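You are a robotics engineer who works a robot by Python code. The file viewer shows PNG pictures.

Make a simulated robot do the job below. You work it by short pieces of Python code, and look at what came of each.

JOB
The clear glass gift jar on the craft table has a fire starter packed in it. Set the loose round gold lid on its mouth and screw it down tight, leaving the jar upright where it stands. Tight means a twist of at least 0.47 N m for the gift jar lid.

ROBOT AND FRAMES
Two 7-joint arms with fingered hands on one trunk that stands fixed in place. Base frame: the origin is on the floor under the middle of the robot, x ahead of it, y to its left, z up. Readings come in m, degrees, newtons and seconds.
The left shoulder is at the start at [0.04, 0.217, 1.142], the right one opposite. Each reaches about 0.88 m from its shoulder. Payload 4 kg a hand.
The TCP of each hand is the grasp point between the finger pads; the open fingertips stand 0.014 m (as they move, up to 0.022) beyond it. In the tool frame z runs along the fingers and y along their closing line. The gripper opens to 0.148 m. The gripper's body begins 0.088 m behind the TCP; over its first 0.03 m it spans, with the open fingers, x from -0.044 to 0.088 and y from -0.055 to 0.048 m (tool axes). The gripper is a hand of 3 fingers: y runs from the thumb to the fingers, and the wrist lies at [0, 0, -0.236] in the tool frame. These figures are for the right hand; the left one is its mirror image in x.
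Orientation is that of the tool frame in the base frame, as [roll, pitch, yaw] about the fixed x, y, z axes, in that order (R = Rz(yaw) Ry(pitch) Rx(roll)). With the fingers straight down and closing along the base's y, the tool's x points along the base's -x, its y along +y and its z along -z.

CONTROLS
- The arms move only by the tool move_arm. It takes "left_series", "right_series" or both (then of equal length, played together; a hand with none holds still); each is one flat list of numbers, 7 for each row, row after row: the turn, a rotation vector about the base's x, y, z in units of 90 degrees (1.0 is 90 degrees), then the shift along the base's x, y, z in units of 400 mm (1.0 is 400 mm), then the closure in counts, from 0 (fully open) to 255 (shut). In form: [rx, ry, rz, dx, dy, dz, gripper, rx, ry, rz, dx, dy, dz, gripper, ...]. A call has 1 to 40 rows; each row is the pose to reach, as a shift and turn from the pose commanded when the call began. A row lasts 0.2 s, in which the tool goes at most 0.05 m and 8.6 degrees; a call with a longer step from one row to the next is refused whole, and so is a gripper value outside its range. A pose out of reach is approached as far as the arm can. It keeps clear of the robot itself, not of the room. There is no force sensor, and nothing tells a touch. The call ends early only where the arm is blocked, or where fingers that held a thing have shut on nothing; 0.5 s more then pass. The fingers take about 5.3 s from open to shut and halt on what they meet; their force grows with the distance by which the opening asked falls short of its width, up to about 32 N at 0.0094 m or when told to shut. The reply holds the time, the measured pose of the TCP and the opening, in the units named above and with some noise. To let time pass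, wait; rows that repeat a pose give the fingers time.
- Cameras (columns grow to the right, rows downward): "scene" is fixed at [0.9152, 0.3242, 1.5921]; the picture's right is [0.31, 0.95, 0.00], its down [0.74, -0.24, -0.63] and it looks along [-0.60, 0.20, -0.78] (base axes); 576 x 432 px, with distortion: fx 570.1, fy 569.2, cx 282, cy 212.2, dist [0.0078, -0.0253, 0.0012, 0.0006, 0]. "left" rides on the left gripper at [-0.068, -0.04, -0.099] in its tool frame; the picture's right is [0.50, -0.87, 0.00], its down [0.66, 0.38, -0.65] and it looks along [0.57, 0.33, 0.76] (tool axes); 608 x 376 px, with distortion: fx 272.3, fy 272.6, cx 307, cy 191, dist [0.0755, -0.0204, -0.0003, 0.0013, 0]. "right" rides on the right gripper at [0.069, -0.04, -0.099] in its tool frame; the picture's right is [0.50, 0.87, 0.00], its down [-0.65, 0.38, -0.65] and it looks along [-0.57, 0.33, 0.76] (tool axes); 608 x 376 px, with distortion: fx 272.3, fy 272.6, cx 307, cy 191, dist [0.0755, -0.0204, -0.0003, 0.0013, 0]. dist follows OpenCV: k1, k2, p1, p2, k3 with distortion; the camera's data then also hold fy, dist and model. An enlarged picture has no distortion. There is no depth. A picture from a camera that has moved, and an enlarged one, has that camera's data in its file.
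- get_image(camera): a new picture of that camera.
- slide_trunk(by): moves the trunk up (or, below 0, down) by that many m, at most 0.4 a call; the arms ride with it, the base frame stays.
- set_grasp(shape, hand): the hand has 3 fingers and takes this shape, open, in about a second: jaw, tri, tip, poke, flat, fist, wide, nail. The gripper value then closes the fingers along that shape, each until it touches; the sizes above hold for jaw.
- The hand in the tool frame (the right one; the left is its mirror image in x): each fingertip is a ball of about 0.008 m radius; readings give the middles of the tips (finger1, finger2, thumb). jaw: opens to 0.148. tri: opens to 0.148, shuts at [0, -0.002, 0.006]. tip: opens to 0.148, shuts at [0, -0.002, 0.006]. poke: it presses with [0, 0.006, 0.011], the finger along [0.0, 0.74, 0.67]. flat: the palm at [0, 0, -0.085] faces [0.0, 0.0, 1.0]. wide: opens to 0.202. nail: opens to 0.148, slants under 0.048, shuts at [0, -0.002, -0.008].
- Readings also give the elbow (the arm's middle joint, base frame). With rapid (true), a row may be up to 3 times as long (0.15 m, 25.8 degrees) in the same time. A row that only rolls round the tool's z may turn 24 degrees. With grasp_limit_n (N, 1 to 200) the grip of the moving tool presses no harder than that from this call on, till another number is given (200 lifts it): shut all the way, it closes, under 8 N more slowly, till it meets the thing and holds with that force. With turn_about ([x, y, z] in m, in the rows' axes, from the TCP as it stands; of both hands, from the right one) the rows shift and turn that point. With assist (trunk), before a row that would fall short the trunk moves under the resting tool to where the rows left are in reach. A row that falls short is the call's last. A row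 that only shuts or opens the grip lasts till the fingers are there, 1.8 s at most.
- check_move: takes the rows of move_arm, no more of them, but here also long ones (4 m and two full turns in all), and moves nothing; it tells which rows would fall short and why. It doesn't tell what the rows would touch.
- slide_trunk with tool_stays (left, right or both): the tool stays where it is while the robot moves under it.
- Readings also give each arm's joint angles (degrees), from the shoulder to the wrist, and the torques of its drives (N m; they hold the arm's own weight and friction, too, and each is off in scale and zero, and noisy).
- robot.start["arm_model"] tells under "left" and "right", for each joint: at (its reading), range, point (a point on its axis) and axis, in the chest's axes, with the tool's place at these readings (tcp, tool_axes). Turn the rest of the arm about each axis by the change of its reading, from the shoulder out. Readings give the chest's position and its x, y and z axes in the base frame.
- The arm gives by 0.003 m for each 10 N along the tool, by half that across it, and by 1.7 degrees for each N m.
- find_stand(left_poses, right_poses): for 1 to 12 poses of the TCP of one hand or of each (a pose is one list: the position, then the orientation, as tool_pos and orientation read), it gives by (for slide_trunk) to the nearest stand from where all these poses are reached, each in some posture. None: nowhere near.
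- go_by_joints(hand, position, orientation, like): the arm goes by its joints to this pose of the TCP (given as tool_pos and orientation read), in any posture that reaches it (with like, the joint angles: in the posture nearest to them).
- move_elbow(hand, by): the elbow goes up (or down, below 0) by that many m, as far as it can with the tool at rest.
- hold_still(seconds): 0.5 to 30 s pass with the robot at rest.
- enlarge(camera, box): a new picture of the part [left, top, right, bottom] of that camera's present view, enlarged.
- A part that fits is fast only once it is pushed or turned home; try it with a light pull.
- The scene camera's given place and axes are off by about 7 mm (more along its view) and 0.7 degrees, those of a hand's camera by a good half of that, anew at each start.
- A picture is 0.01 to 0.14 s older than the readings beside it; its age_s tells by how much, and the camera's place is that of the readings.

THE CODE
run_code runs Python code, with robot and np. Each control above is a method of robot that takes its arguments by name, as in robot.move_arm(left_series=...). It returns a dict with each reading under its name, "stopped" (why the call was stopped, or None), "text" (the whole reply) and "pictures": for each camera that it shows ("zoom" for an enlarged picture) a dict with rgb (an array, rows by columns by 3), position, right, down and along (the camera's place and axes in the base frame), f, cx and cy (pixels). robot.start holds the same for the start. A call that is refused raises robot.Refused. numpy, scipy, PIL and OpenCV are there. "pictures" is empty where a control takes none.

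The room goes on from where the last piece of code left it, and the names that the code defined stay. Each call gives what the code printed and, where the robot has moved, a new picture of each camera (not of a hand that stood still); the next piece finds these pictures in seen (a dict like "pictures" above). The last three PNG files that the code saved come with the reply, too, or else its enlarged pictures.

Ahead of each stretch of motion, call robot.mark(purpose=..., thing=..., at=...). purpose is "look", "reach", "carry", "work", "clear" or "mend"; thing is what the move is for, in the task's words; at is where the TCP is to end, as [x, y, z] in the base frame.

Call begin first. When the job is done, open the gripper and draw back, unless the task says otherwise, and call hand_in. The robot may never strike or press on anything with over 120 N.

Request:
begin()

```text
The code runs in /workdir/runs/start0.
clock: 0.0
left_tool_pos: [0.164, 0.5881, 1.0444]
left_orientation: [-180.0, -0.2, 179.9]
left_grip_width: 0.1481
left_shape: jaw
left_fingertips: [[-0.0716, 0.0406, 0.0063], [0.0716, 0.0408, 0.007], [-0.0001, -0.0815, 0.0062]]
left_joint angles: [101.6, 24.5, 67.7, 112.8, -61.6, -126.9, -6.1]
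left_joint torques: [10.82, -3.69, -5.75, -1.62, -0.04, -0.13, 0.18]
left_elbow: [0.353, 0.3958, 1.2191]
right_tool_pos: [0.4451, 0.0783, 1.0443]
right_orientation: [179.9, -0.1, -179.9]
right_grip_width: 0.1481
right_shape: jaw
right_fingertips: [[0.0708, 0.0411, 0.0056], [-0.0709, 0.0413, 0.0063], [0.0, -0.0819, 0.0064]]
right_joint angles: [104.1, 1.3, -82.6, 85.6, -118.5, 121.9, 134.3]
right_joint torques: [19.81, 1.93, 2.46, -0.74, -0.14, 0.4, -0.25]
right_elbow: [0.3947, -0.1934, 1.2333]
trunk travel left (down, up): [-0.313, 0.193]
chest position: [0.0051, 0.0022, 1.1409]
chest axes: [[1.0, 0.0004, -0.0042], [-0.0004, 1.0, -0.0021], [0.0042, 0.0021, 1.0]]
at 0 s; pictures: scene, right, left
```

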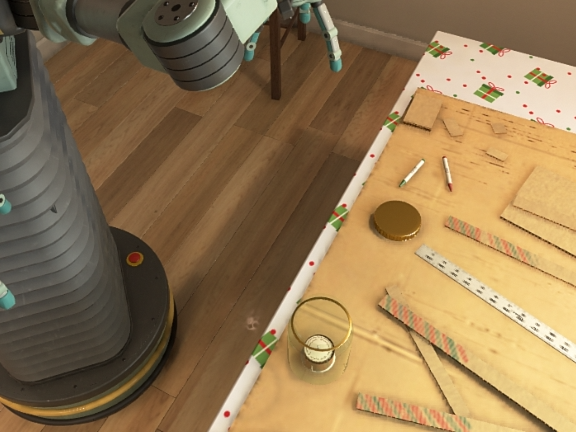

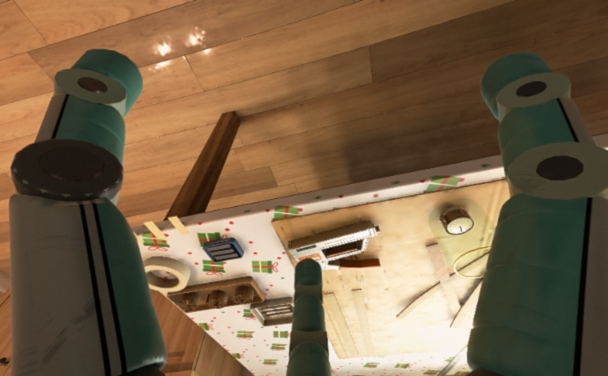

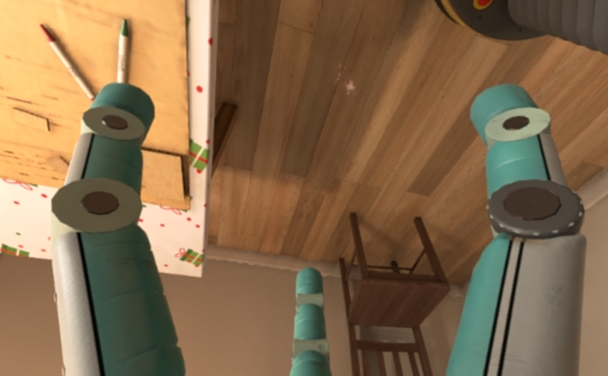

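```python
import json
s=robot.start
for k,v in s.items():
    if k not in('pictures','text'): print(k, v)
for c,p in s['pictures'].items():
    print(c,{k:v for k,v in p.items() if k!='rgb'})
from PIL import Image
z1=robot.enlarge(camera='scene',box=[270,280,380,395])
z2=robot.enlarge(camera='scene',box=[350,180,446,260])
for z in(z1,z2):
    p=z['pictures']['zoom']; print({k:v for k,v in p.items() if k!='rgb'},p['rgb'].shape)
```

```text
stopped None
clock 0.0
left_tool_pos [0.164, 0.5881, 1.0444]
left_orientation [-180.0, -0.2, 179.9]
left_grip_width 0.1481
left_shape jaw
left_fingertips [[-0.0716, 0.0406, 0.0063], [0.0716, 0.0408, 0.007], [-0.0001, -0.0815, 0.0062]]
left_joint angles [101.6, 24.5, 67.7, 112.8, -61.6, -126.9, -6.1]
left_joint torques [10.82, -3.69, -5.75, -1.62, -0.04, -0.13, 0.18]
left_elbow [0.353, 0.3958, 1.2191]
right_tool_pos [0.4451, 0.0783, 1.0443]
right_orientation [179.9, -0.1, -179.9]
right_grip_width 0.1481
right_shape jaw
right_fingertips [[0.0708, 0.0411, 0.0056], [-0.0709, 0.0413, 0.0063], [0.0, -0.0819, 0.0064]]
right_joint angles [104.1, 1.3, -82.6, 85.6, -118.5, 121.9, 134.3]
right_joint torques [19.81, 1.93, 2.46, -0.74, -0.14, 0.4, -0.25]
right_elbow [0.3947, -0.1934, 1.2333]
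trunk travel left (down, up) [-0.313, 0.193]
chest position [0.0051, 0.0022, 1.1409]
chest axes [[1.0, 0.0004, -0.0042], [-0.0004, 1.0, -0.0021], [0.0042, 0.0021, 1.0]]
arm_model {'left': {'at': [101.64, 24.54, 67.74, 112.79, -61.57, -126.95, -6.06], 'range': [[-66.0, 170.0], [-23.0, 147.0], [-147.0, 147.0], [2.0, 144.0], [-164.0, 164.0], [-164.0, 164.0], [-172.0, 172.0]], 'point': [[0.0352, 0.144, 0.0013], [0.0352, 0.2141, 0.0014], [0.1328, 0.2596, 0.022], [0.3467, 0.391, 0.0789], [0.2982, 0.4669, 0.1051], [0.154, 0.5831, 0.1425], [0.1544, 0.5833, 0.0875]], 'axis': [[0.0, -1.0, -0.0021], [-0.2058, -0.0021, 0.9786], [-0.8902, -0.4149, -0.1881], [-0.0365, -0.3466, 0.9373], [0.7635, -0.6149, -0.1976], [0.8578, 0.089, 0.5062], [-0.0066, -0.0035, 1.0]], 'slides': [False, False, False, False, False, False, False], 'tcp': [0.1556, 0.5839, -0.0932], 'tool_axes': [[-1.0, 0.0008, -0.0066], [0.0008, 1.0, 0.0035], [0.0066, 0.0035, -1.0]]}, 'right': {'at': [104.05, 1.3, -82.59, 85.63, -118.52, 121.92, 134.3], 'range': [[-66.0, 170.0], [-23.0, 147.0], [-147.0, 147.0], [2.0, 144.0], [-164.0, 164.0], [-164.0, 164.0], [-172.0, 172.0]], 'point': [[0.0352, -0.1488, 0.0007], [0.0352, -0.219, 0.0005], [0.1414, -0.2215, 0.0275], [0.3888, -0.1976, 0.0946], [0.4235, -0.1129, 0.1151], [0.4355, 0.0734, 0.1436], [0.4358, 0.0737, 0.0886]], 'axis': [[0.0, -1.0, -0.0021], [0.2469, 0.0021, -0.969], [0.9688, -0.0232, 0.2468], [-0.2476, -0.1309, 0.96], [0.0637, 0.9865, 0.151], [-0.6013, 0.6225, -0.5009], [0.0057, 0.0043, -1.0]], 'slides': [False, False, False, False, False, False, False], 'tcp': [0.4369, 0.0744, -0.092], 'tool_axes': [[-1.0, 0.001, -0.0057], [0.001, 1.0, 0.0043], [0.0057, 0.0043, -1.0]]}}
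scene {'position': array([0.9152, 0.3242, 1.5921]), 'right': array([0.3127, 0.9498, 0.    ]), 'down': array([ 0.7378, -0.2429, -0.6297]), 'along': array([-0.5982,  0.1969, -0.7768]), 'f': 570.1, 'cx': 282.0, 'cy': 212.2, 'fy': 569.2, 'dist': array([ 0.0078, -0.0253,  0.0012,  0.0006,  0.    ]), 'model': 'radial', 'age_s': 0.077}
right {'position': array([0.3766, 0.0399, 1.1444]), 'right': array([-0.4988,  0.8667,  0.0016]), 'down': array([0.658 , 0.3775, 0.6515]), 'along': array([ 0.564 ,  0.3259, -0.7586]), 'f': 272.3, 'cx': 307.0, 'cy': 191.0, 'fy': 272.6, 'dist': array([ 0.0755, -0.0204, -0.0003,  0.0013,  0.    ]), 'model': 'radial', 'age_s': 0.072}
left {'position': array([0.2315, 0.5499, 1.1433]), 'right': array([-5.00e-01, -8.66e-01,  7.00e-04]), 'down': array([-0.6542,  0.3783,  0.6549]), 'along': array([-0.5674,  0.3269, -0.7557]), 'f': 272.3, 'cx': 307.0, 'cy': 191.0, 'fy': 272.6, 'dist': array([ 0.0755, -0.0204, -0.0003,  0.0013,  0.    ]), 'model': 'radial', 'age_s': 0.096}
{'position': array([0.9152, 0.3242, 1.5921]), 'right': array([0.3127, 0.9498, 0.    ]), 'down': array([ 0.7378, -0.2429, -0.6297]), 'along': array([-0.5982,  0.1969, -0.7768]), 'f': 2159.0, 'cx': 125.3, 'cy': -257.1, 'age_s': 0.077} (435, 576, 3)
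{'position': array([0.9152, 0.3242, 1.5921]), 'right': array([0.3127, 0.9498, 0.    ]), 'down': array([ 0.7378, -0.2429, -0.6297]), 'along': array([-0.5982,  0.1969, -0.7768]), 'f': 3098.3, 'cx': -342.0, 'cy': 175.3, 'age_s': 0.077} (435, 576, 3)
at 0 s; pictures: 002_zoom.png, 003_zoom.png
```

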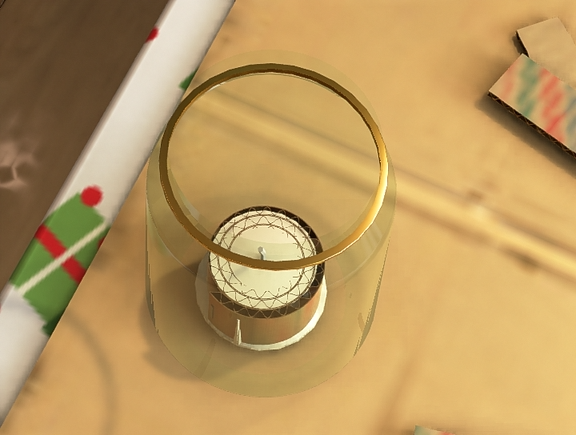

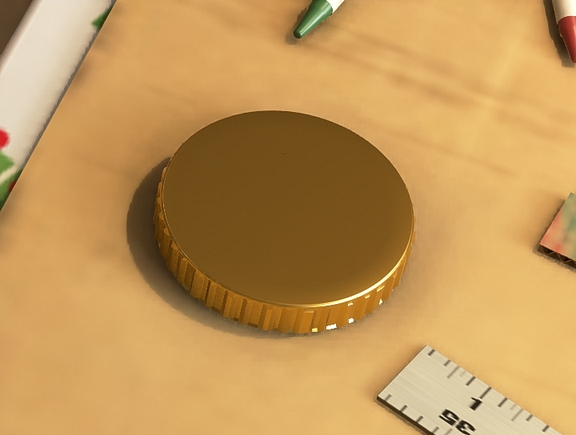

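```python
import cv2
def ray(p,u,v):
    if 'dist' in p and p.get('dist') is not None:
        K=np.array([[p['f'],0,p['cx']],[0,p.get('fy',p['f']),p['cy']],[0,0,1]])
        x,y=cv2.undistortPoints(np.array([[[u,v]]],float),K,np.array(p['dist']))[0,0]
    else:
        x=(u-p['cx'])/p['f'];y=(v-p['cy'])/p['f']
    d=np.array(p['along'])+x*np.array(p['right'])+y*np.array(p['down'])
    return np.array(p['position']),d/np.linalg.norm(d)
def onz(p,u,v,z):
    o,d=ray(p,u,v);return o+d*(z-o[2])/d[2]
def proj(p,P):
    P=np.atleast_2d(P)-np.array(p['position'])
    X=np.c_[P@p['right'],P@p['down'],P@p['along']]
    if 'dist' in p:
        K=np.array([[p['f'],0,p['cx']],[0,p.get('fy',p['f']),p['cy']],[0,0,1]])
        return cv2.projectPoints(X,np.zeros(3),np.zeros(3),K,np.array(p['dist']))[0][:,0]
    return np.c_[p['cx']+p['f']*X[:,0]/X[:,2],p['cy']+p['f']*X[:,1]/X[:,2]]
def tri(rs):
    A=np.zeros((3,3));b=np.zeros(3)
    for o,d in rs:
        M=np.eye(3)-np.outer(d,d);A+=M;b+=M@o
    P=np.linalg.solve(A,b)
    return P,[np.linalg.norm(np.cross(P-o,d)) for o,d in rs]
ZJ=z1['pictures']['zoom'];ZL=z2['pictures']['zoom']
ZR=robot.enlarge(camera='right',box=[410,180,530,300])['pictures']['zoom']
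ZLf=robot.enlarge(camera='left',box=[20,0,230,130])['pictures']['zoom']
ZS=robot.enlarge(camera='scene',box=[380,80,530,200])['pictures']['zoom']
for p in(ZR,ZLf,ZS): print({k:v for k,v in p.items() if k!='rgb'},p['rgb'].shape)
```

```text
{'position': array([0.3766, 0.0399, 1.1444]), 'right': array([-0.4988,  0.8667,  0.0016]), 'down': array([0.658 , 0.3775, 0.6515]), 'along': array([ 0.564 ,  0.3259, -0.7586]), 'f': 875.0, 'cx': -201.9, 'cy': 34.7, 'age_s': 0.072} (378, 608, 3)
{'position': array([0.2315, 0.5499, 1.1433]), 'right': array([-5.00e-01, -8.66e-01,  7.00e-04]), 'down': array([-0.6542,  0.3783,  0.6549]), 'along': array([-0.5674,  0.3269, -0.7557]), 'f': 811.6, 'cx': 821.3, 'cy': 549.6, 'age_s': 0.096} (378, 608, 3)
{'position': array([0.9152, 0.3242, 1.5921]), 'right': array([0.3127, 0.9498, 0.    ]), 'down': array([ 0.7378, -0.2429, -0.6297]), 'along': array([-0.5982,  0.1969, -0.7768]), 'f': 2062.7, 'cx': -337.7, 'cy': 479.3, 'age_s': 0.077} (435, 576, 3)
at 0 s; pictures: 004_zoom.png, 005_zoom.png, 006_zoom.png
```

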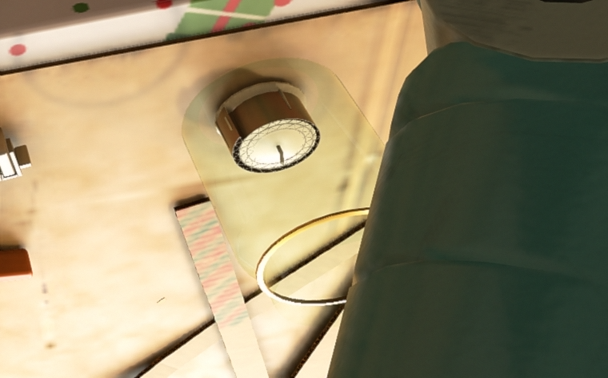

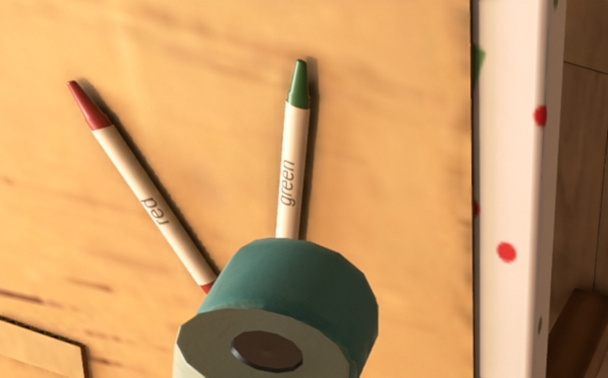

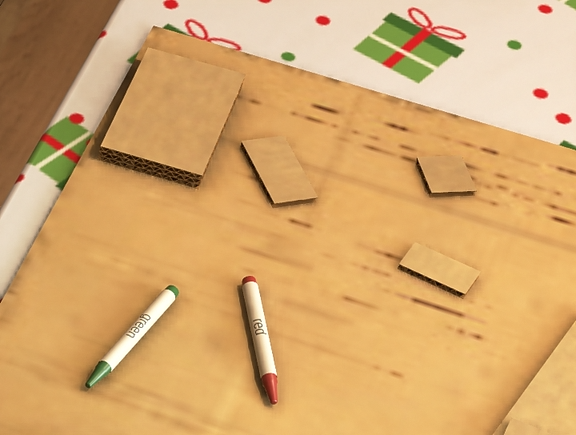

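```python
print('green',tri([ray(ZLf,301,61),ray(ZS,88,386)]))
print('red',tri([ray(ZLf,71,82),ray(ZS,274,403)]))
print('wick base',tri([ray(ZR,279,146),ray(ZJ,263,259)]))
print('candle top ctr',tri([ray(ZR,276.5,145.5),ray(ZJ,265.5,262)]))
P=s['pictures']['scene']
print('strip corner',tri([ray(ZR,176,209),ray(P,357,409)]),tri([ray(ZR,209,200),ray(P,359,393)]))
for z in (0.78,0.8,0.82,0.85,0.9,0.95):
    print(z,onz(ZJ,274,166,z),onz(ZL,288,207,z),onz(ZR,335,256,z))
```

```text
green (array([0.28127892, 0.77379604, 0.7543007 ]), [np.float64(0.0022969351663298704), np.float64(0.0022969351663296683)])
red (array([0.32454004, 0.86352055, 0.75527558]), [np.float64(0.0018175961994239148), np.float64(0.0018175961994238321)])
wick base (array([0.57126056, 0.49340679, 0.78894362]), [np.float64(0.004912425257279788), np.float64(0.004912425257279951)])
candle top ctr (array([0.5724023 , 0.49398685, 0.78744424]), [np.float64(0.005235628216357157), np.float64(0.005235628216357189)])
strip corner (array([0.66667291, 0.51846307, 0.76185335]), [np.float64(0.005618841524101297), np.float64(0.005618841524101265)]) (array([0.64670859, 0.52975348, 0.76350457]), [np.float64(0.006350856600532356), np.float64(0.006350856600532156)])
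0.78 [0.52541112 0.51790162 0.78      ] [0.36871338 0.72602301 0.78      ] [0.63743492 0.62578646 0.78      ]
0.8 [0.53501065 0.51313123 0.8       ] [0.38217199 0.71612711 0.8       ] [0.62311906 0.59363024 0.8       ]
0.82 [0.54461018 0.50836084 0.82      ] [0.39563059 0.70623121 0.82      ] [0.6088032  0.56147401 0.82      ]
0.85 [0.55900947 0.50120526 0.85      ] [0.4158185  0.69138736 0.85      ] [0.58732942 0.51323967 0.85      ]
0.9 [0.5830083  0.48927929 0.9       ] [0.44946501 0.66664761 0.9       ] [0.55153978 0.4328491  0.9       ]
0.95 [0.60700712 0.47735332 0.95      ] [0.48311152 0.64190786 0.95      ] [0.51575013 0.35245853 0.95      ]
at 0 s; pictures: none, as the robot has not moved
```

```python
from scipy.optimize import least_squares
from scipy.spatial.transform import Rotation as Rot
def circ(c,r,z,n=90):
    t=np.linspace(0,2*np.pi,n);return np.c_[c[0]+r*np.cos(t),c[1]+r*np.sin(t),np.full(n,z)]
def fitc(pts):
    pts=np.array(pts)[:,:2]
    r=least_squares(lambda q:np.linalg.norm(pts-q[:2],axis=1)-q[2],[*pts.mean(0),0.03]);return r.x,np.abs(r.fun).max()
rim=[(160,167),(270,63),(388,168),(278,270),(190,93),(360,97),(359,238),(192,238)]
for z in (0.845,0.855,0.865): print('rim',z,fitc([onz(ZJ,u,v,z) for u,v in rim]))
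rimR=[(256,277),(272,245),(310,220),(365,208),(275,298),(310,305),(345,303)]
for z in (0.845,0.855,0.865): print('rimR',z,fitc([onz(ZR,u,v,z) for u,v in rimR]))
lid=[(162,195),(275,110),(414,215),(305,306),(200,132),(370,143),(385,277),(205,274)]
for z in (0.765,0.77,0.775): print('lid',z,fitc([onz(ZL,u,v,z) for u,v in lid]))
base=[(152,315),(180,362),(220,388),(265,397),(310,387),(350,358),(372,320)]
for z in (0.753,0.758): print('base',z,fitc([onz(ZJ,u,v,z) for u,v in base]))
lb=[(160,248),(185,290),(230,320),(300,335),(350,325),(390,298)]
for z in (0.753,0.758): print('lidbase',z,fitc([onz(ZL,u,v,z) for u,v in lb]))
print('edge',onz(P,232,425,0.755),onz(P,418,88,0.755),onz(P,210,430,0.75),onz(P,437,32,0.75))
def show(p,curves,name,sc=2):
    im=cv2.resize(p['rgb'],None,fx=sc,fy=sc,interpolation=cv2.INTER_CUBIC).copy()
    for c in curves:
        for u,v in proj(p,c): 
            if abs(u)<5000 and abs(v)<5000: cv2.circle(im,(int(round((u+.5)*sc)),int(round((v+.5)*sc))),1,(0,0,255),-1)
    Image.fromarray(im).save(name)
show(ZJ,[], 'a.png')
```

```text
rim 0.845 (array([0.55527457, 0.50290436, 0.04429309]), np.float64(0.0010185802856251328))
rim 0.855 (array([0.56009221, 0.50051239, 0.04370022]), np.float64(0.0010049464975528596))
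rim 0.865 (array([0.56490984, 0.49812041, 0.04310736]), np.float64(0.0009913127091588508))
rimR 0.845 (array([0.5900461 , 0.52842906, 0.04854537]), np.float64(0.00112945790933619))
rimR 0.855 (array([0.58291697, 0.51211212, 0.04692394]), np.float64(0.0010917338641532048))
rimR 0.865 (array([0.57578784, 0.49579518, 0.04530252]), np.float64(0.0010540098191061179))
lid 0.765 (array([0.358062  , 0.73346538, 0.04246865]), np.float64(0.0005589267059886022))
lid 0.77 (array([0.36143002, 0.73099128, 0.04221192]), np.float64(0.0005555478721493562))
lid 0.775 (array([0.36479804, 0.72851718, 0.04195519]), np.float64(0.0005521690381810607))
base 0.753 (array([0.56285232, 0.49942042, 0.04715322]), np.float64(0.00035342381132368733))
base 0.758 (array([0.56495188, 0.49837632, 0.04687225]), np.float64(0.00035131784181629405))
lidbase 0.753 (array([0.36045956, 0.73226171, 0.04299973]), np.float64(0.00021734453472578574))
lidbase 0.758 (array([0.36376513, 0.72983017, 0.0427435 ]), np.float64(0.00021604942962347162))
edge [0.62538243 0.3432205  0.755     ] [0.01876697 0.9478956  0.755     ] [0.6206073  0.31116055 0.75      ] [-0.17423824  1.10005856  0.75      ]
at 0 s; pictures: a.png
```

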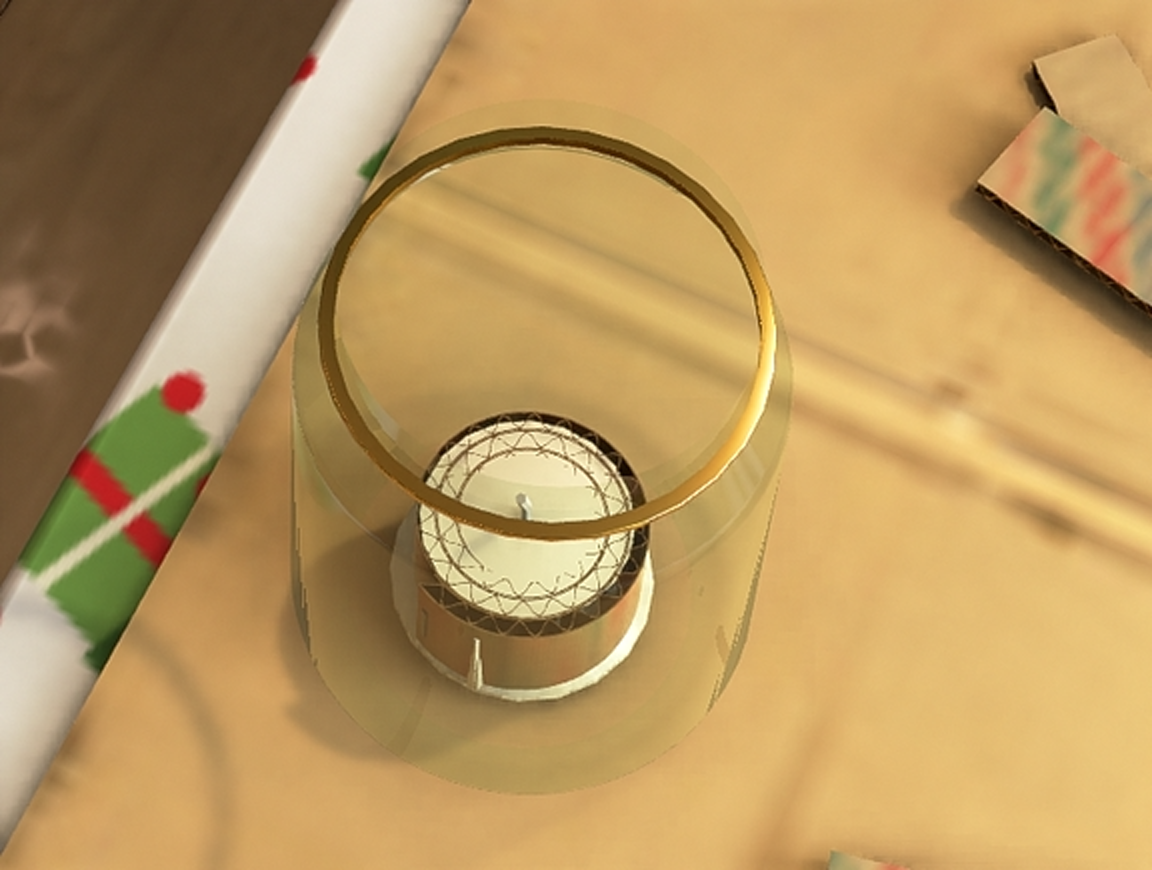

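```python
def avgzoom(cam,box,n=6):
    ps=[robot.enlarge(camera=cam,box=box)['pictures']['zoom'] for _ in range(n)]
    p=dict(ps[-1]);p['f32']=np.mean([q['rgb'].astype(float) for q in ps],0);p['rgb']=p['f32'].round().astype(np.uint8);return p
def enh(p,sig=25,g=5):
    f=p['f32'] if 'f32' in p else p['rgb'].astype(float)
    b=cv2.medianBlur(p['rgb'],2*sig+1).astype(float)
    q=dict(p);q['rgb']=np.clip(128+g*(f-b),0,255).astype(np.uint8);return q
ZJ2=avgzoom('scene',[275,285,371,390])
ZR2=avgzoom('right',[425,195,505,290])
show(enh(ZJ2),[],'a.png');show(enh(ZR2,g=3),[],'b.png');show(ZR2,[],'c.png')
```

```text
at 0 s; pictures: a.png, b.png, c.png
```

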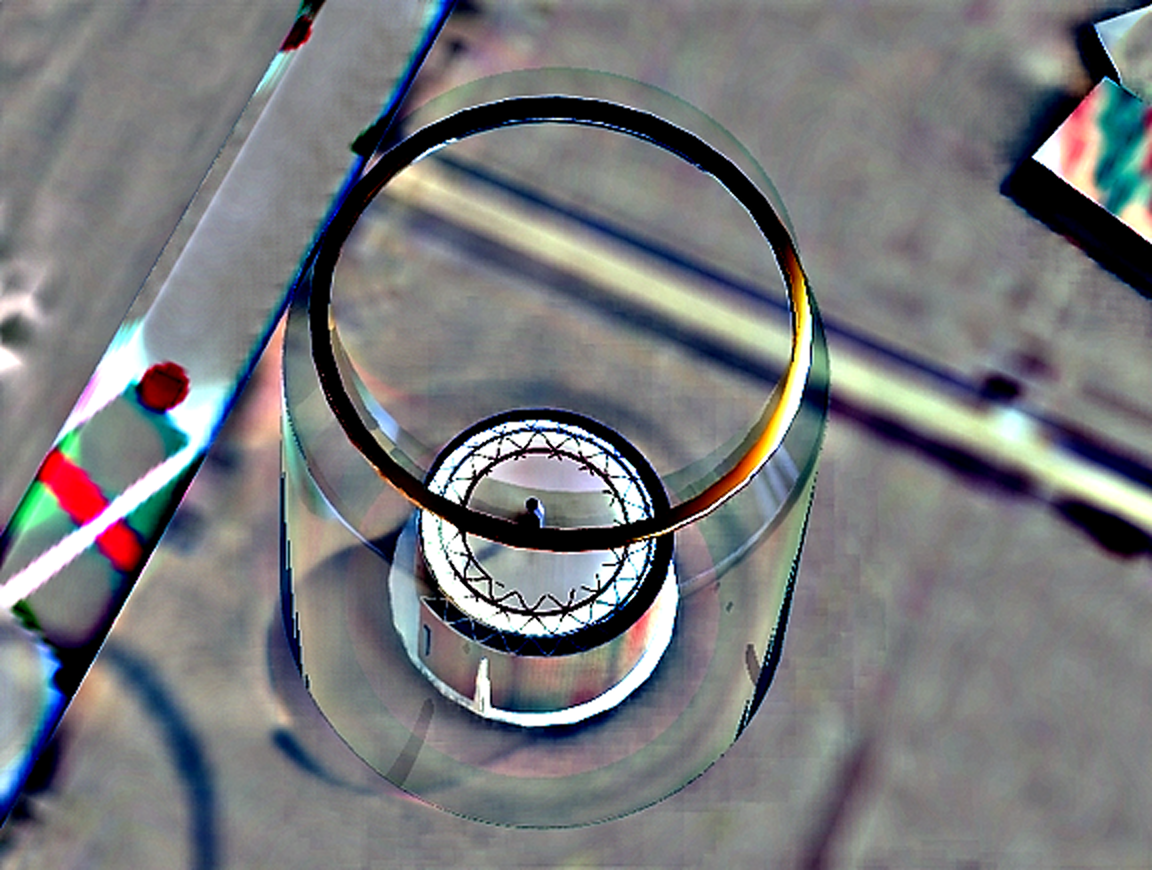

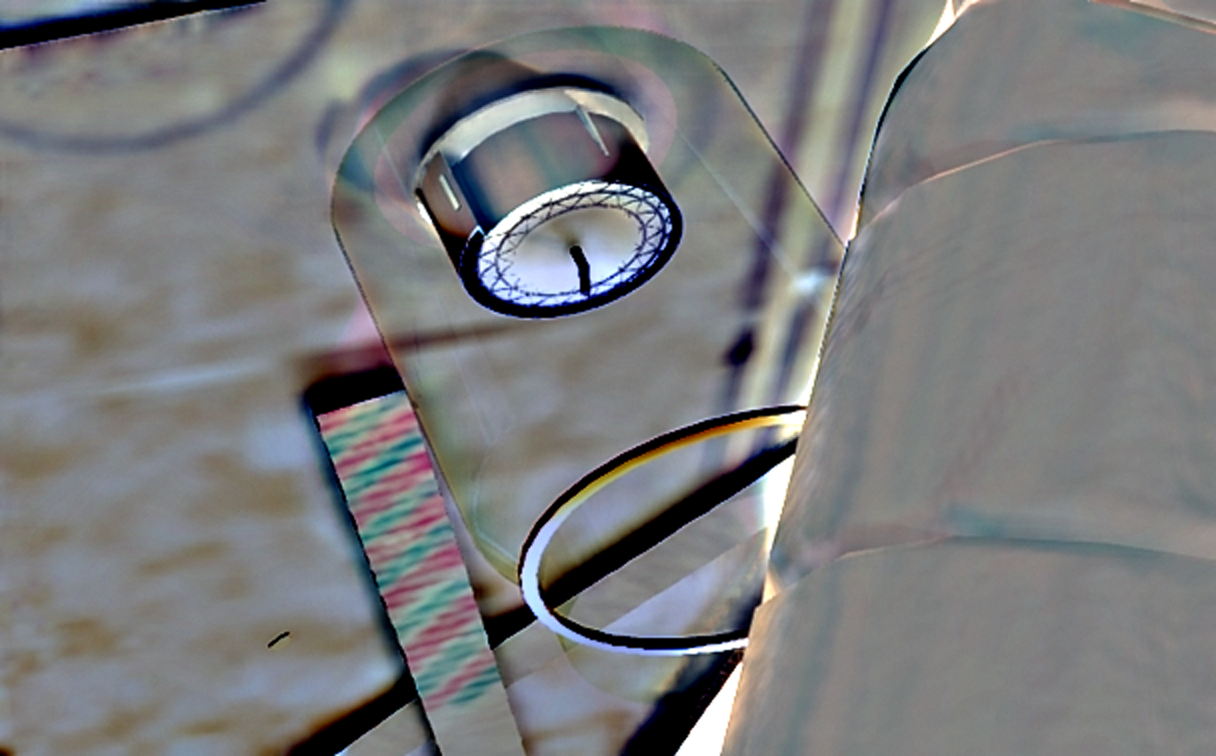

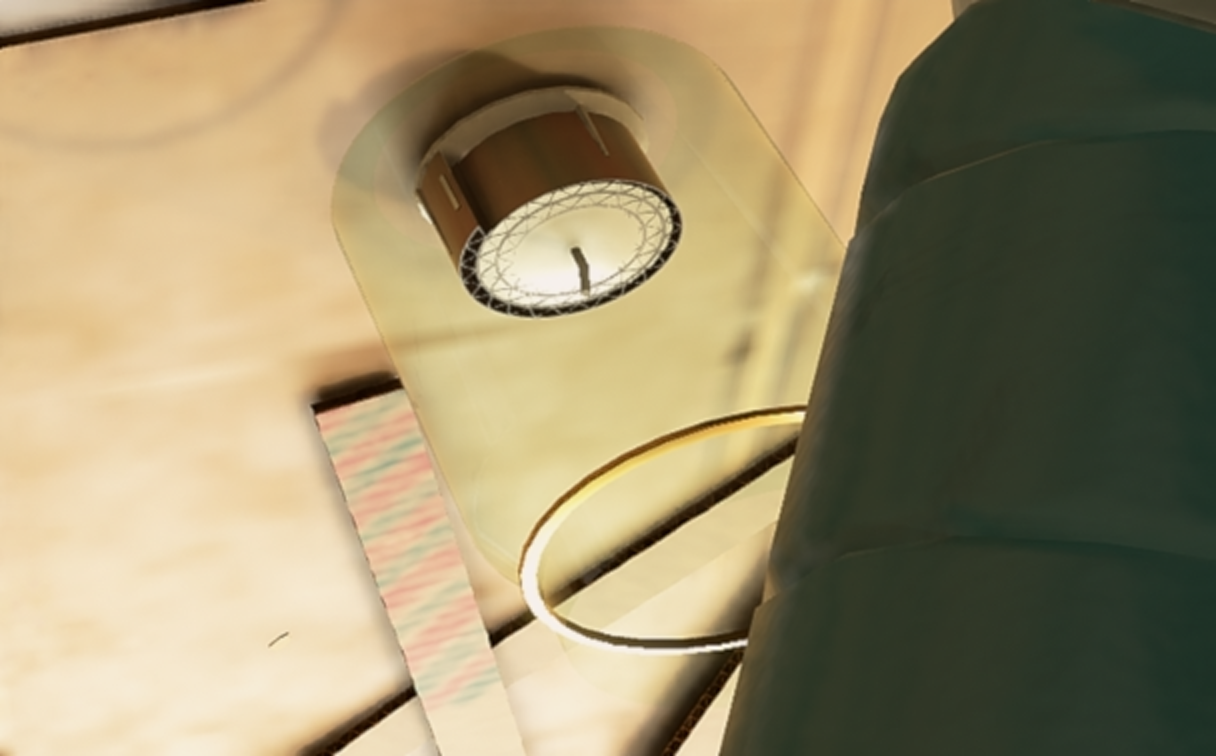

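```python
c=(0.5638,0.499)
show(enh(ZJ2),[circ(c,0.047,0.755),circ(c,0.0485,0.845),circ(c,0.0433,0.862),circ(c,0.040,0.879)],'a.png')
c2=(0.575,0.494)
show(enh(ZR2,g=3),[circ(c2,0.047,0.755),circ(c2,0.0485,0.845),circ(c2,0.0433,0.862),circ(c2,0.040,0.879)],'b.png')
def eul(R): return Rot.from_matrix(R).as_euler('xyz',degrees=True)
def Rm(e): return Rot.from_euler('xyz',e,degrees=True).as_matrix()
def side(az,pitch,flip=False):
    a=np.radians(az);p=np.radians(pitch)
    z=np.array([np.cos(a)*np.cos(p),np.sin(a)*np.cos(p),-np.sin(p)])
    y=np.array([np.sin(a),-np.cos(a),0])*( -1 if flip else 1)
    x=np.cross(y,z);return np.c_[x,y,z]
print(side(53,0))
for back in (0,0.02,0.04):
  for az in (45,53,60):
    for pt in (0,10,20):
        R=side(az,pt);pos=np.array([0.568,0.497,0.81])-back*R[:,2]
        r=robot.find_stand(right_poses=[[*pos,*eul(R)]])
        print(back,az,pt,r['text'][:200])
```

```text
[[ 0.          0.79863551  0.60181502]
 [ 0.         -0.60181502  0.79863551]
 [ 1.          0.         -0.        ]]
solution.py:74: UserWarning: Gimbal lock detected. Setting third angle to zero since it is not possible to uniquely determine all angles.
0 45 0 by: None
0 45 10 by: None
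0 45 20 by: None
0 53 0 by: None
0 53 10 by: None
0 53 20 by: None
0 60 0 by: None
0 60 10 by: None
0 60 20 by: None
0.02 45 0 by: None
0.02 45 10 by: None
0.02 45 20 by: None
0.02 53 0 by: None
0.02 53 10 by: None
0.02 53 20 by: None
0.02 60 0 by: None
0.02 60 10 by: None
0.02 60 20 by: None
0.04 45 0 by: None
0.04 45 10 by: None
0.04 45 20 by: None
0.04 53 0 by: None
0.04 53 10 by: None
0.04 53 20 by: None
0.04 60 0 by: None
0.04 60 10 by: None
0.04 60 20 by: None
at 0 s; pictures: scene, a.png, b.png
```

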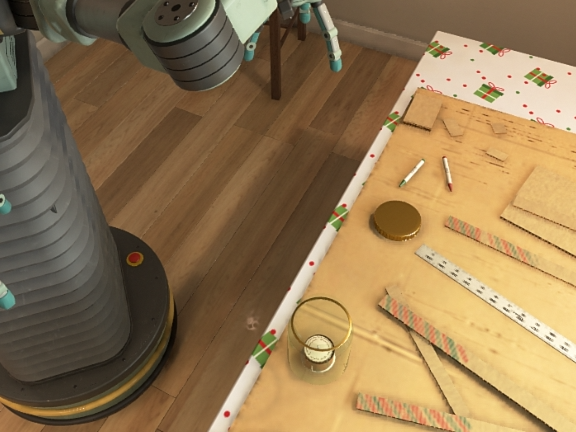

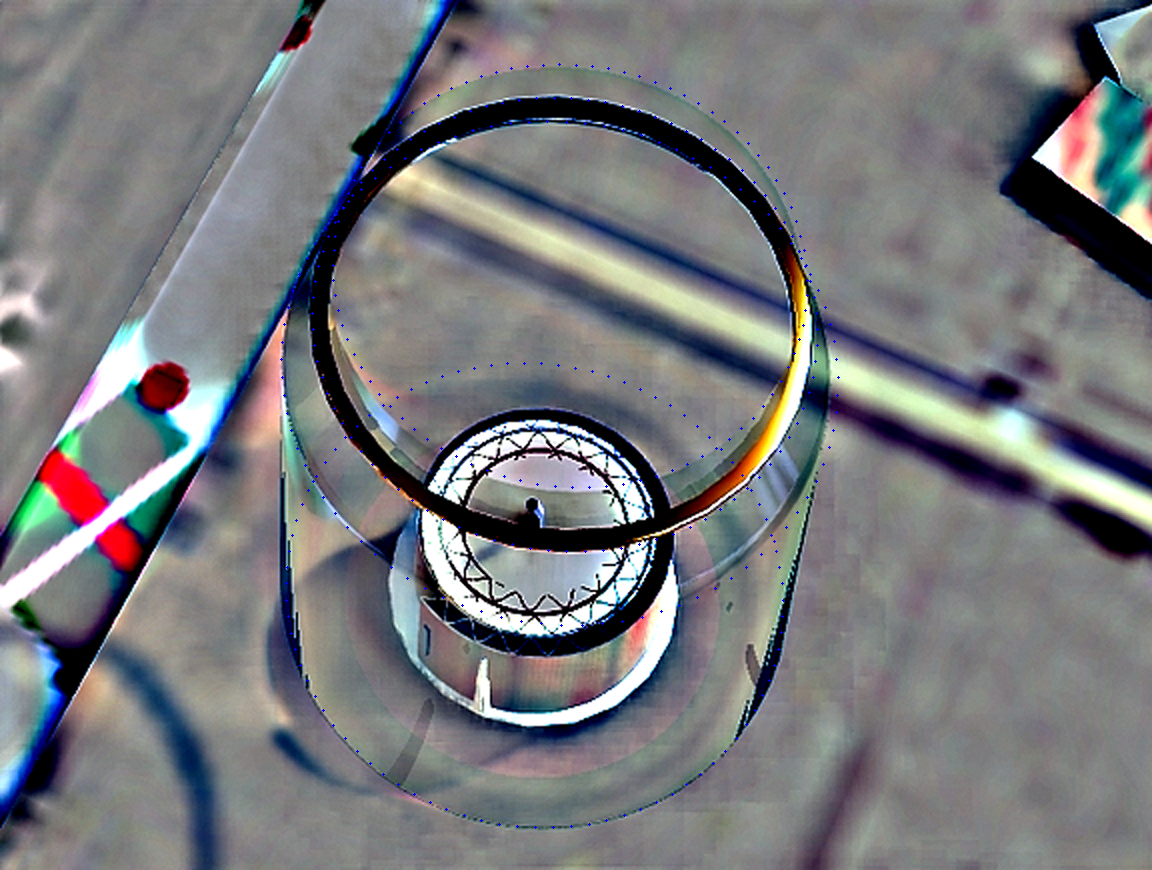

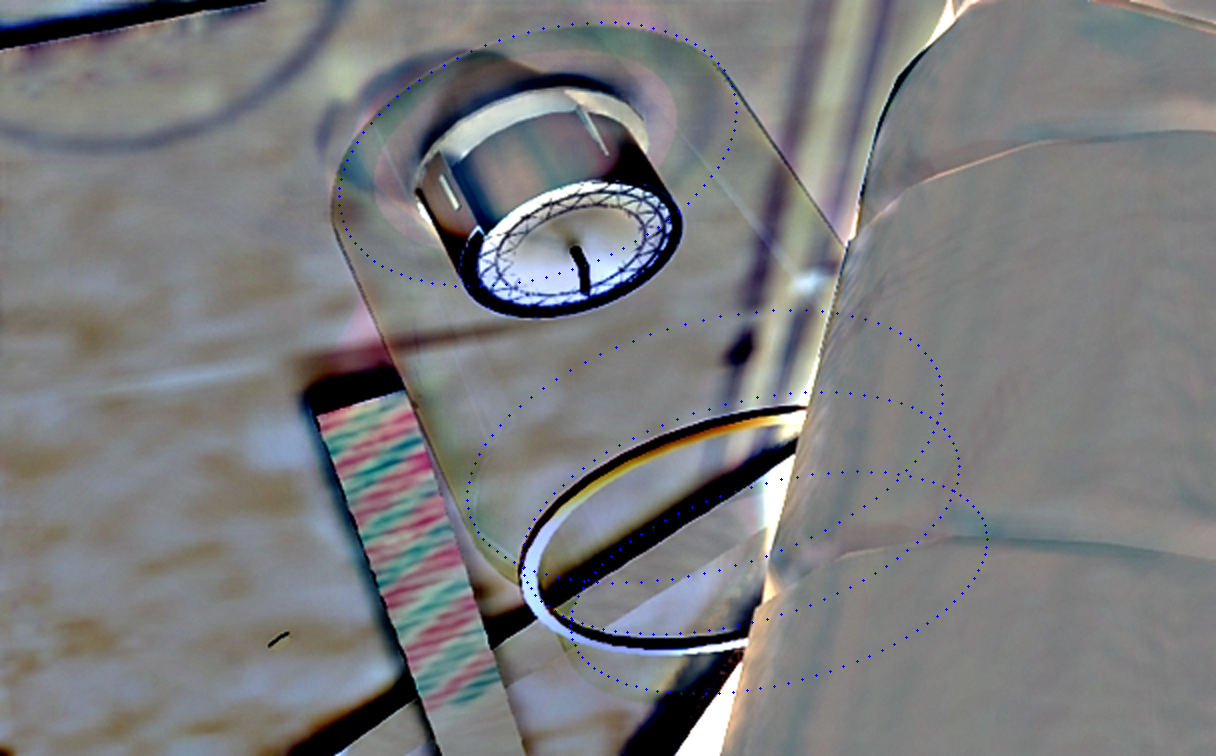

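```python
import warnings;warnings.filterwarnings('ignore')
AM=s['arm_model']
def fk(side_,q,st=s,full=False):
    m=AM[side_];T=np.eye(4);pts=[];axs=[]
    for i in range(7):
        a=np.array(m['axis'][i]);a/=np.linalg.norm(a);p=np.array(m['point'][i])
        pts.append(T[:3,:3]@p+T[:3,3]);axs.append(T[:3,:3]@a)
        R=Rot.from_rotvec(a*np.radians(q[i]-m['at'][i])).as_matrix()
        M=np.eye(4);M[:3,:3]=R;M[:3,3]=p-R@p;T=T@M
    C=np.array(st['chest axes']).T;o=np.array(st['chest position'])
    pos=o+C@(T[:3,:3]@np.array(m['tcp'])+T[:3,3]);R=C@T[:3,:3]@np.array(m['tool_axes']).T
    if full: return pos,R,np.array([o+C@p for p in pts]),np.array([C@a for a in axs])
    return pos,R
def ik(side_,pos,R,q0,st=s):
    q0=np.array(q0,float)
    def f(q):
        p,Rr=fk(side_,q,st);return np.r_[(p-pos)*1000,Rot.from_matrix(Rr@R.T).as_rotvec()*300,(q-q0)[:6]*0.002]
    r=least_squares(f,q0);return r.x,np.linalg.norm(r.fun[:6])
def Rdown(yaw): return Rm([180,0,180+yaw])
print(fk('left',s['left_joint angles']))
q=s['left_joint angles']
for pos in([0.362,0.73,0.86],[0.362,0.73,0.778],[0.568,0.497,0.92],[0.568,0.497,0.885]):
    q,e=ik('left',np.array(pos),Rdown(0),q);print(pos,q.round(1),round(e,2))
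p0=np.array(s['left_tool_pos'])
def row(yaw,pos,g,p0=p0): return [0,0,yaw/90,*((np.array(pos)-p0)/0.4),g]
for yaw in (0,90,150):
    r=robot.check_move(left_series=row(yaw,[0.362,0.73,0.86],0)+row(yaw,[0.362,0.73,0.778],0)+row(yaw,[0.362,0.73,0.92],0)+row(yaw,[0.568,0.497,0.92],0)+row(yaw,[0.568,0.497,0.88],0))
    print(yaw,r['text'])
```

```text
(array([0.16006991, 0.58602361, 1.04597098]), array([[-1.00002998e+00,  9.64893368e-04,  1.06955183e-03],
       [ 9.35666587e-04,  1.00000513e+00,  2.51102365e-03],
       [-1.07082077e-03,  2.50505542e-03, -1.00003521e+00]]))
[0.362, 0.73, 0.86] [  81.9   35.8   90.    50.8  -46.9 -108.8   38.3] 0.0
[0.362, 0.73, 0.778] [  71.2   37.1   95.    44.1  -43.8 -101.    38.6] 0.0
[0.568, 0.497, 0.92] [  89.9    4.1   86.6   55.8  -50.7 -113.5   67.5] 0.0
[0.568, 0.497, 0.885] [  86.4    4.1   87.1   55.7  -49.5 -110.3   66. ] 0.0
0 every row is in reach
left fingertips at the last pose, as now bent (base frame): [[0.638, 0.537, 0.875], [0.496, 0.537, 0.875], [0.567, 0.414, 0.875]]
90 every row is in reach
left fingertips at the last pose, as now bent (base frame): [[0.526, 0.567, 0.875], [0.526, 0.425, 0.875], [0.649, 0.496, 0.875]]
150 left hand would fall short: row 1, 2, 3, 4, 5 (row 1: joint 7 at its end (1 is at the shoulder); short by 0.011 m and 5.0 degrees; another posture of the arm reaches the last pose; with assist the robot looks for a place from which the rows are in reach)
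left fingertips at the last pose, as now bent (base frame): [[0.485, 0.496, 0.875], [0.608, 0.425, 0.875], [0.608, 0.567, 0.875]]
at 0 s; pictures: scene
```

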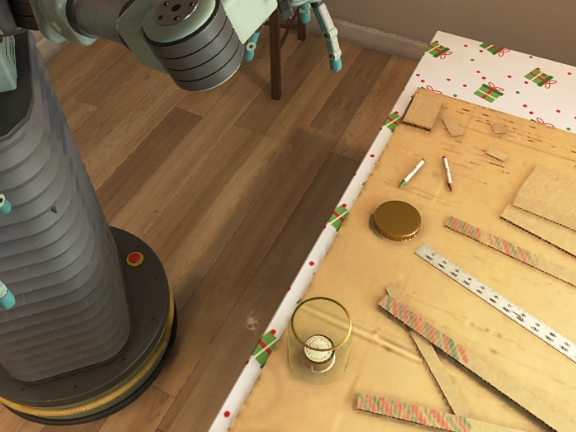

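```python
cmd={'p':np.array([0.164,0.5881,1.0444]),'yaw':0.0,'g':0.0}
log=[]
def ease(t): return t*t*(3-2*t)
def brief(r):
    for k in('stopped','clock','left_tool_pos','left_orientation','left_grip_width','left_fingertips','left_joint angles','left_joint torques','left_elbow','chest position'): print(k,r.get(k))
def play(way,**kw):
    rows=[]
    for p,yaw,g in way: rows+=[0,0,(yaw-cmd['yaw'])/90,*((np.array(p)-cmd['p'])/0.4),float(g)]
    r=robot.move_arm(left_series=[float(x) for x in rows],**kw)
    cmd['p']=np.array(way[-1][0],float);cmd['yaw']=way[-1][1];cmd['g']=way[-1][2]
    log.append((dict(cmd),r));return r
def goto(p,yaw,g,n,**kw):
    p=np.array(p,float)
    return play([(cmd['p']+(p-cmd['p'])*ease(i/n),cmd['yaw']+(yaw-cmd['yaw'])*ease(i/n),cmd['g']+(g-cmd['g'])*min(1,i/n*1.2)) for i in range(1,n+1)],**kw)
robot.mark(purpose='reach',thing='gold lid',at=[0.363,0.729,0.84])
r=goto([0.363,0.729,0.84],60,55,12);brief(r);print(r['pictures'].keys())
```

```text
stopped None
clock 3.0
left_tool_pos [0.3639, 0.7289, 0.8373]
left_orientation [-180.0, 0.1, -120.2]
left_grip_width 0.1136
left_fingertips [[-0.0568, 0.0327, 0.0065], [0.057, 0.0334, 0.0052], [-0.0001, -0.0662, 0.006]]
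left_joint angles [87.2, 35.6, 102.0, 52.5, -65.0, -96.2, 90.8]
left_joint torques [13.52, -0.71, -4.62, -0.54, 0.1, 0.0, 0.14]
left_elbow [0.3197, 0.4521, 1.1209]
chest position [0.0053, 0.0038, 1.1406]
dict_keys([])
at 3 s; pictures: scene, left
```

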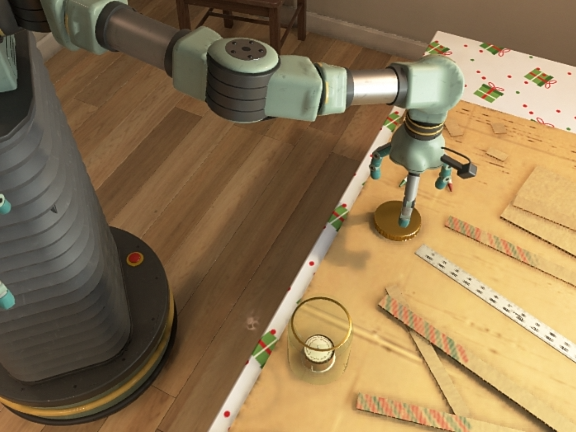

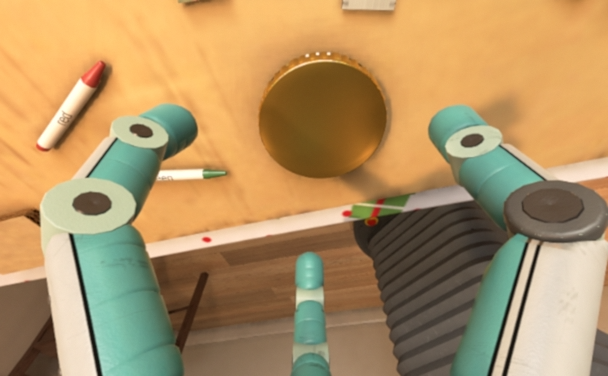

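```python
H1=seen['left'];S1=seen['scene'];r1=r
print({k:v for k,v in H1.items() if k!='rgb'})
A=robot.enlarge(camera='left',box=[230,40,420,190]);print(A.keys());A=A['pictures']['zoom']
B=robot.enlarge(camera='left',box=[20,45,250,190])['pictures']['zoom']
C=robot.enlarge(camera='scene',box=[350,135,490,270])['pictures']['zoom']
show(A,[],'a.png');show(B,[],'b.png')
def tips(r): return np.array(r['left_tool_pos'])+np.array(r['left_fingertips'])@Rm(r['left_orientation']).T
show(C,[tips(r)]+[circ(t,0.008,t[2],20) for t in tips(r)],'c.png')
```

```text
{'position': array([0.432 , 0.7695, 0.9375]), 'right': array([ 0.4952, -0.8687,  0.0034]), 'down': array([-0.6591, -0.3732,  0.6529]), 'along': array([-0.566 , -0.3256, -0.7574]), 'f': 272.3, 'cx': 307.0, 'cy': 191.0, 'fy': 272.6, 'dist': array([ 0.0755, -0.0204, -0.0003,  0.0013,  0.    ]), 'model': 'radial', 'age_s': 0.077}
dict_keys(['stopped', 'text', '2.57 times; it has an f, cx and cy of its own', 'pictures'])
at 3 s; pictures: a.png, b.png, c.png
```

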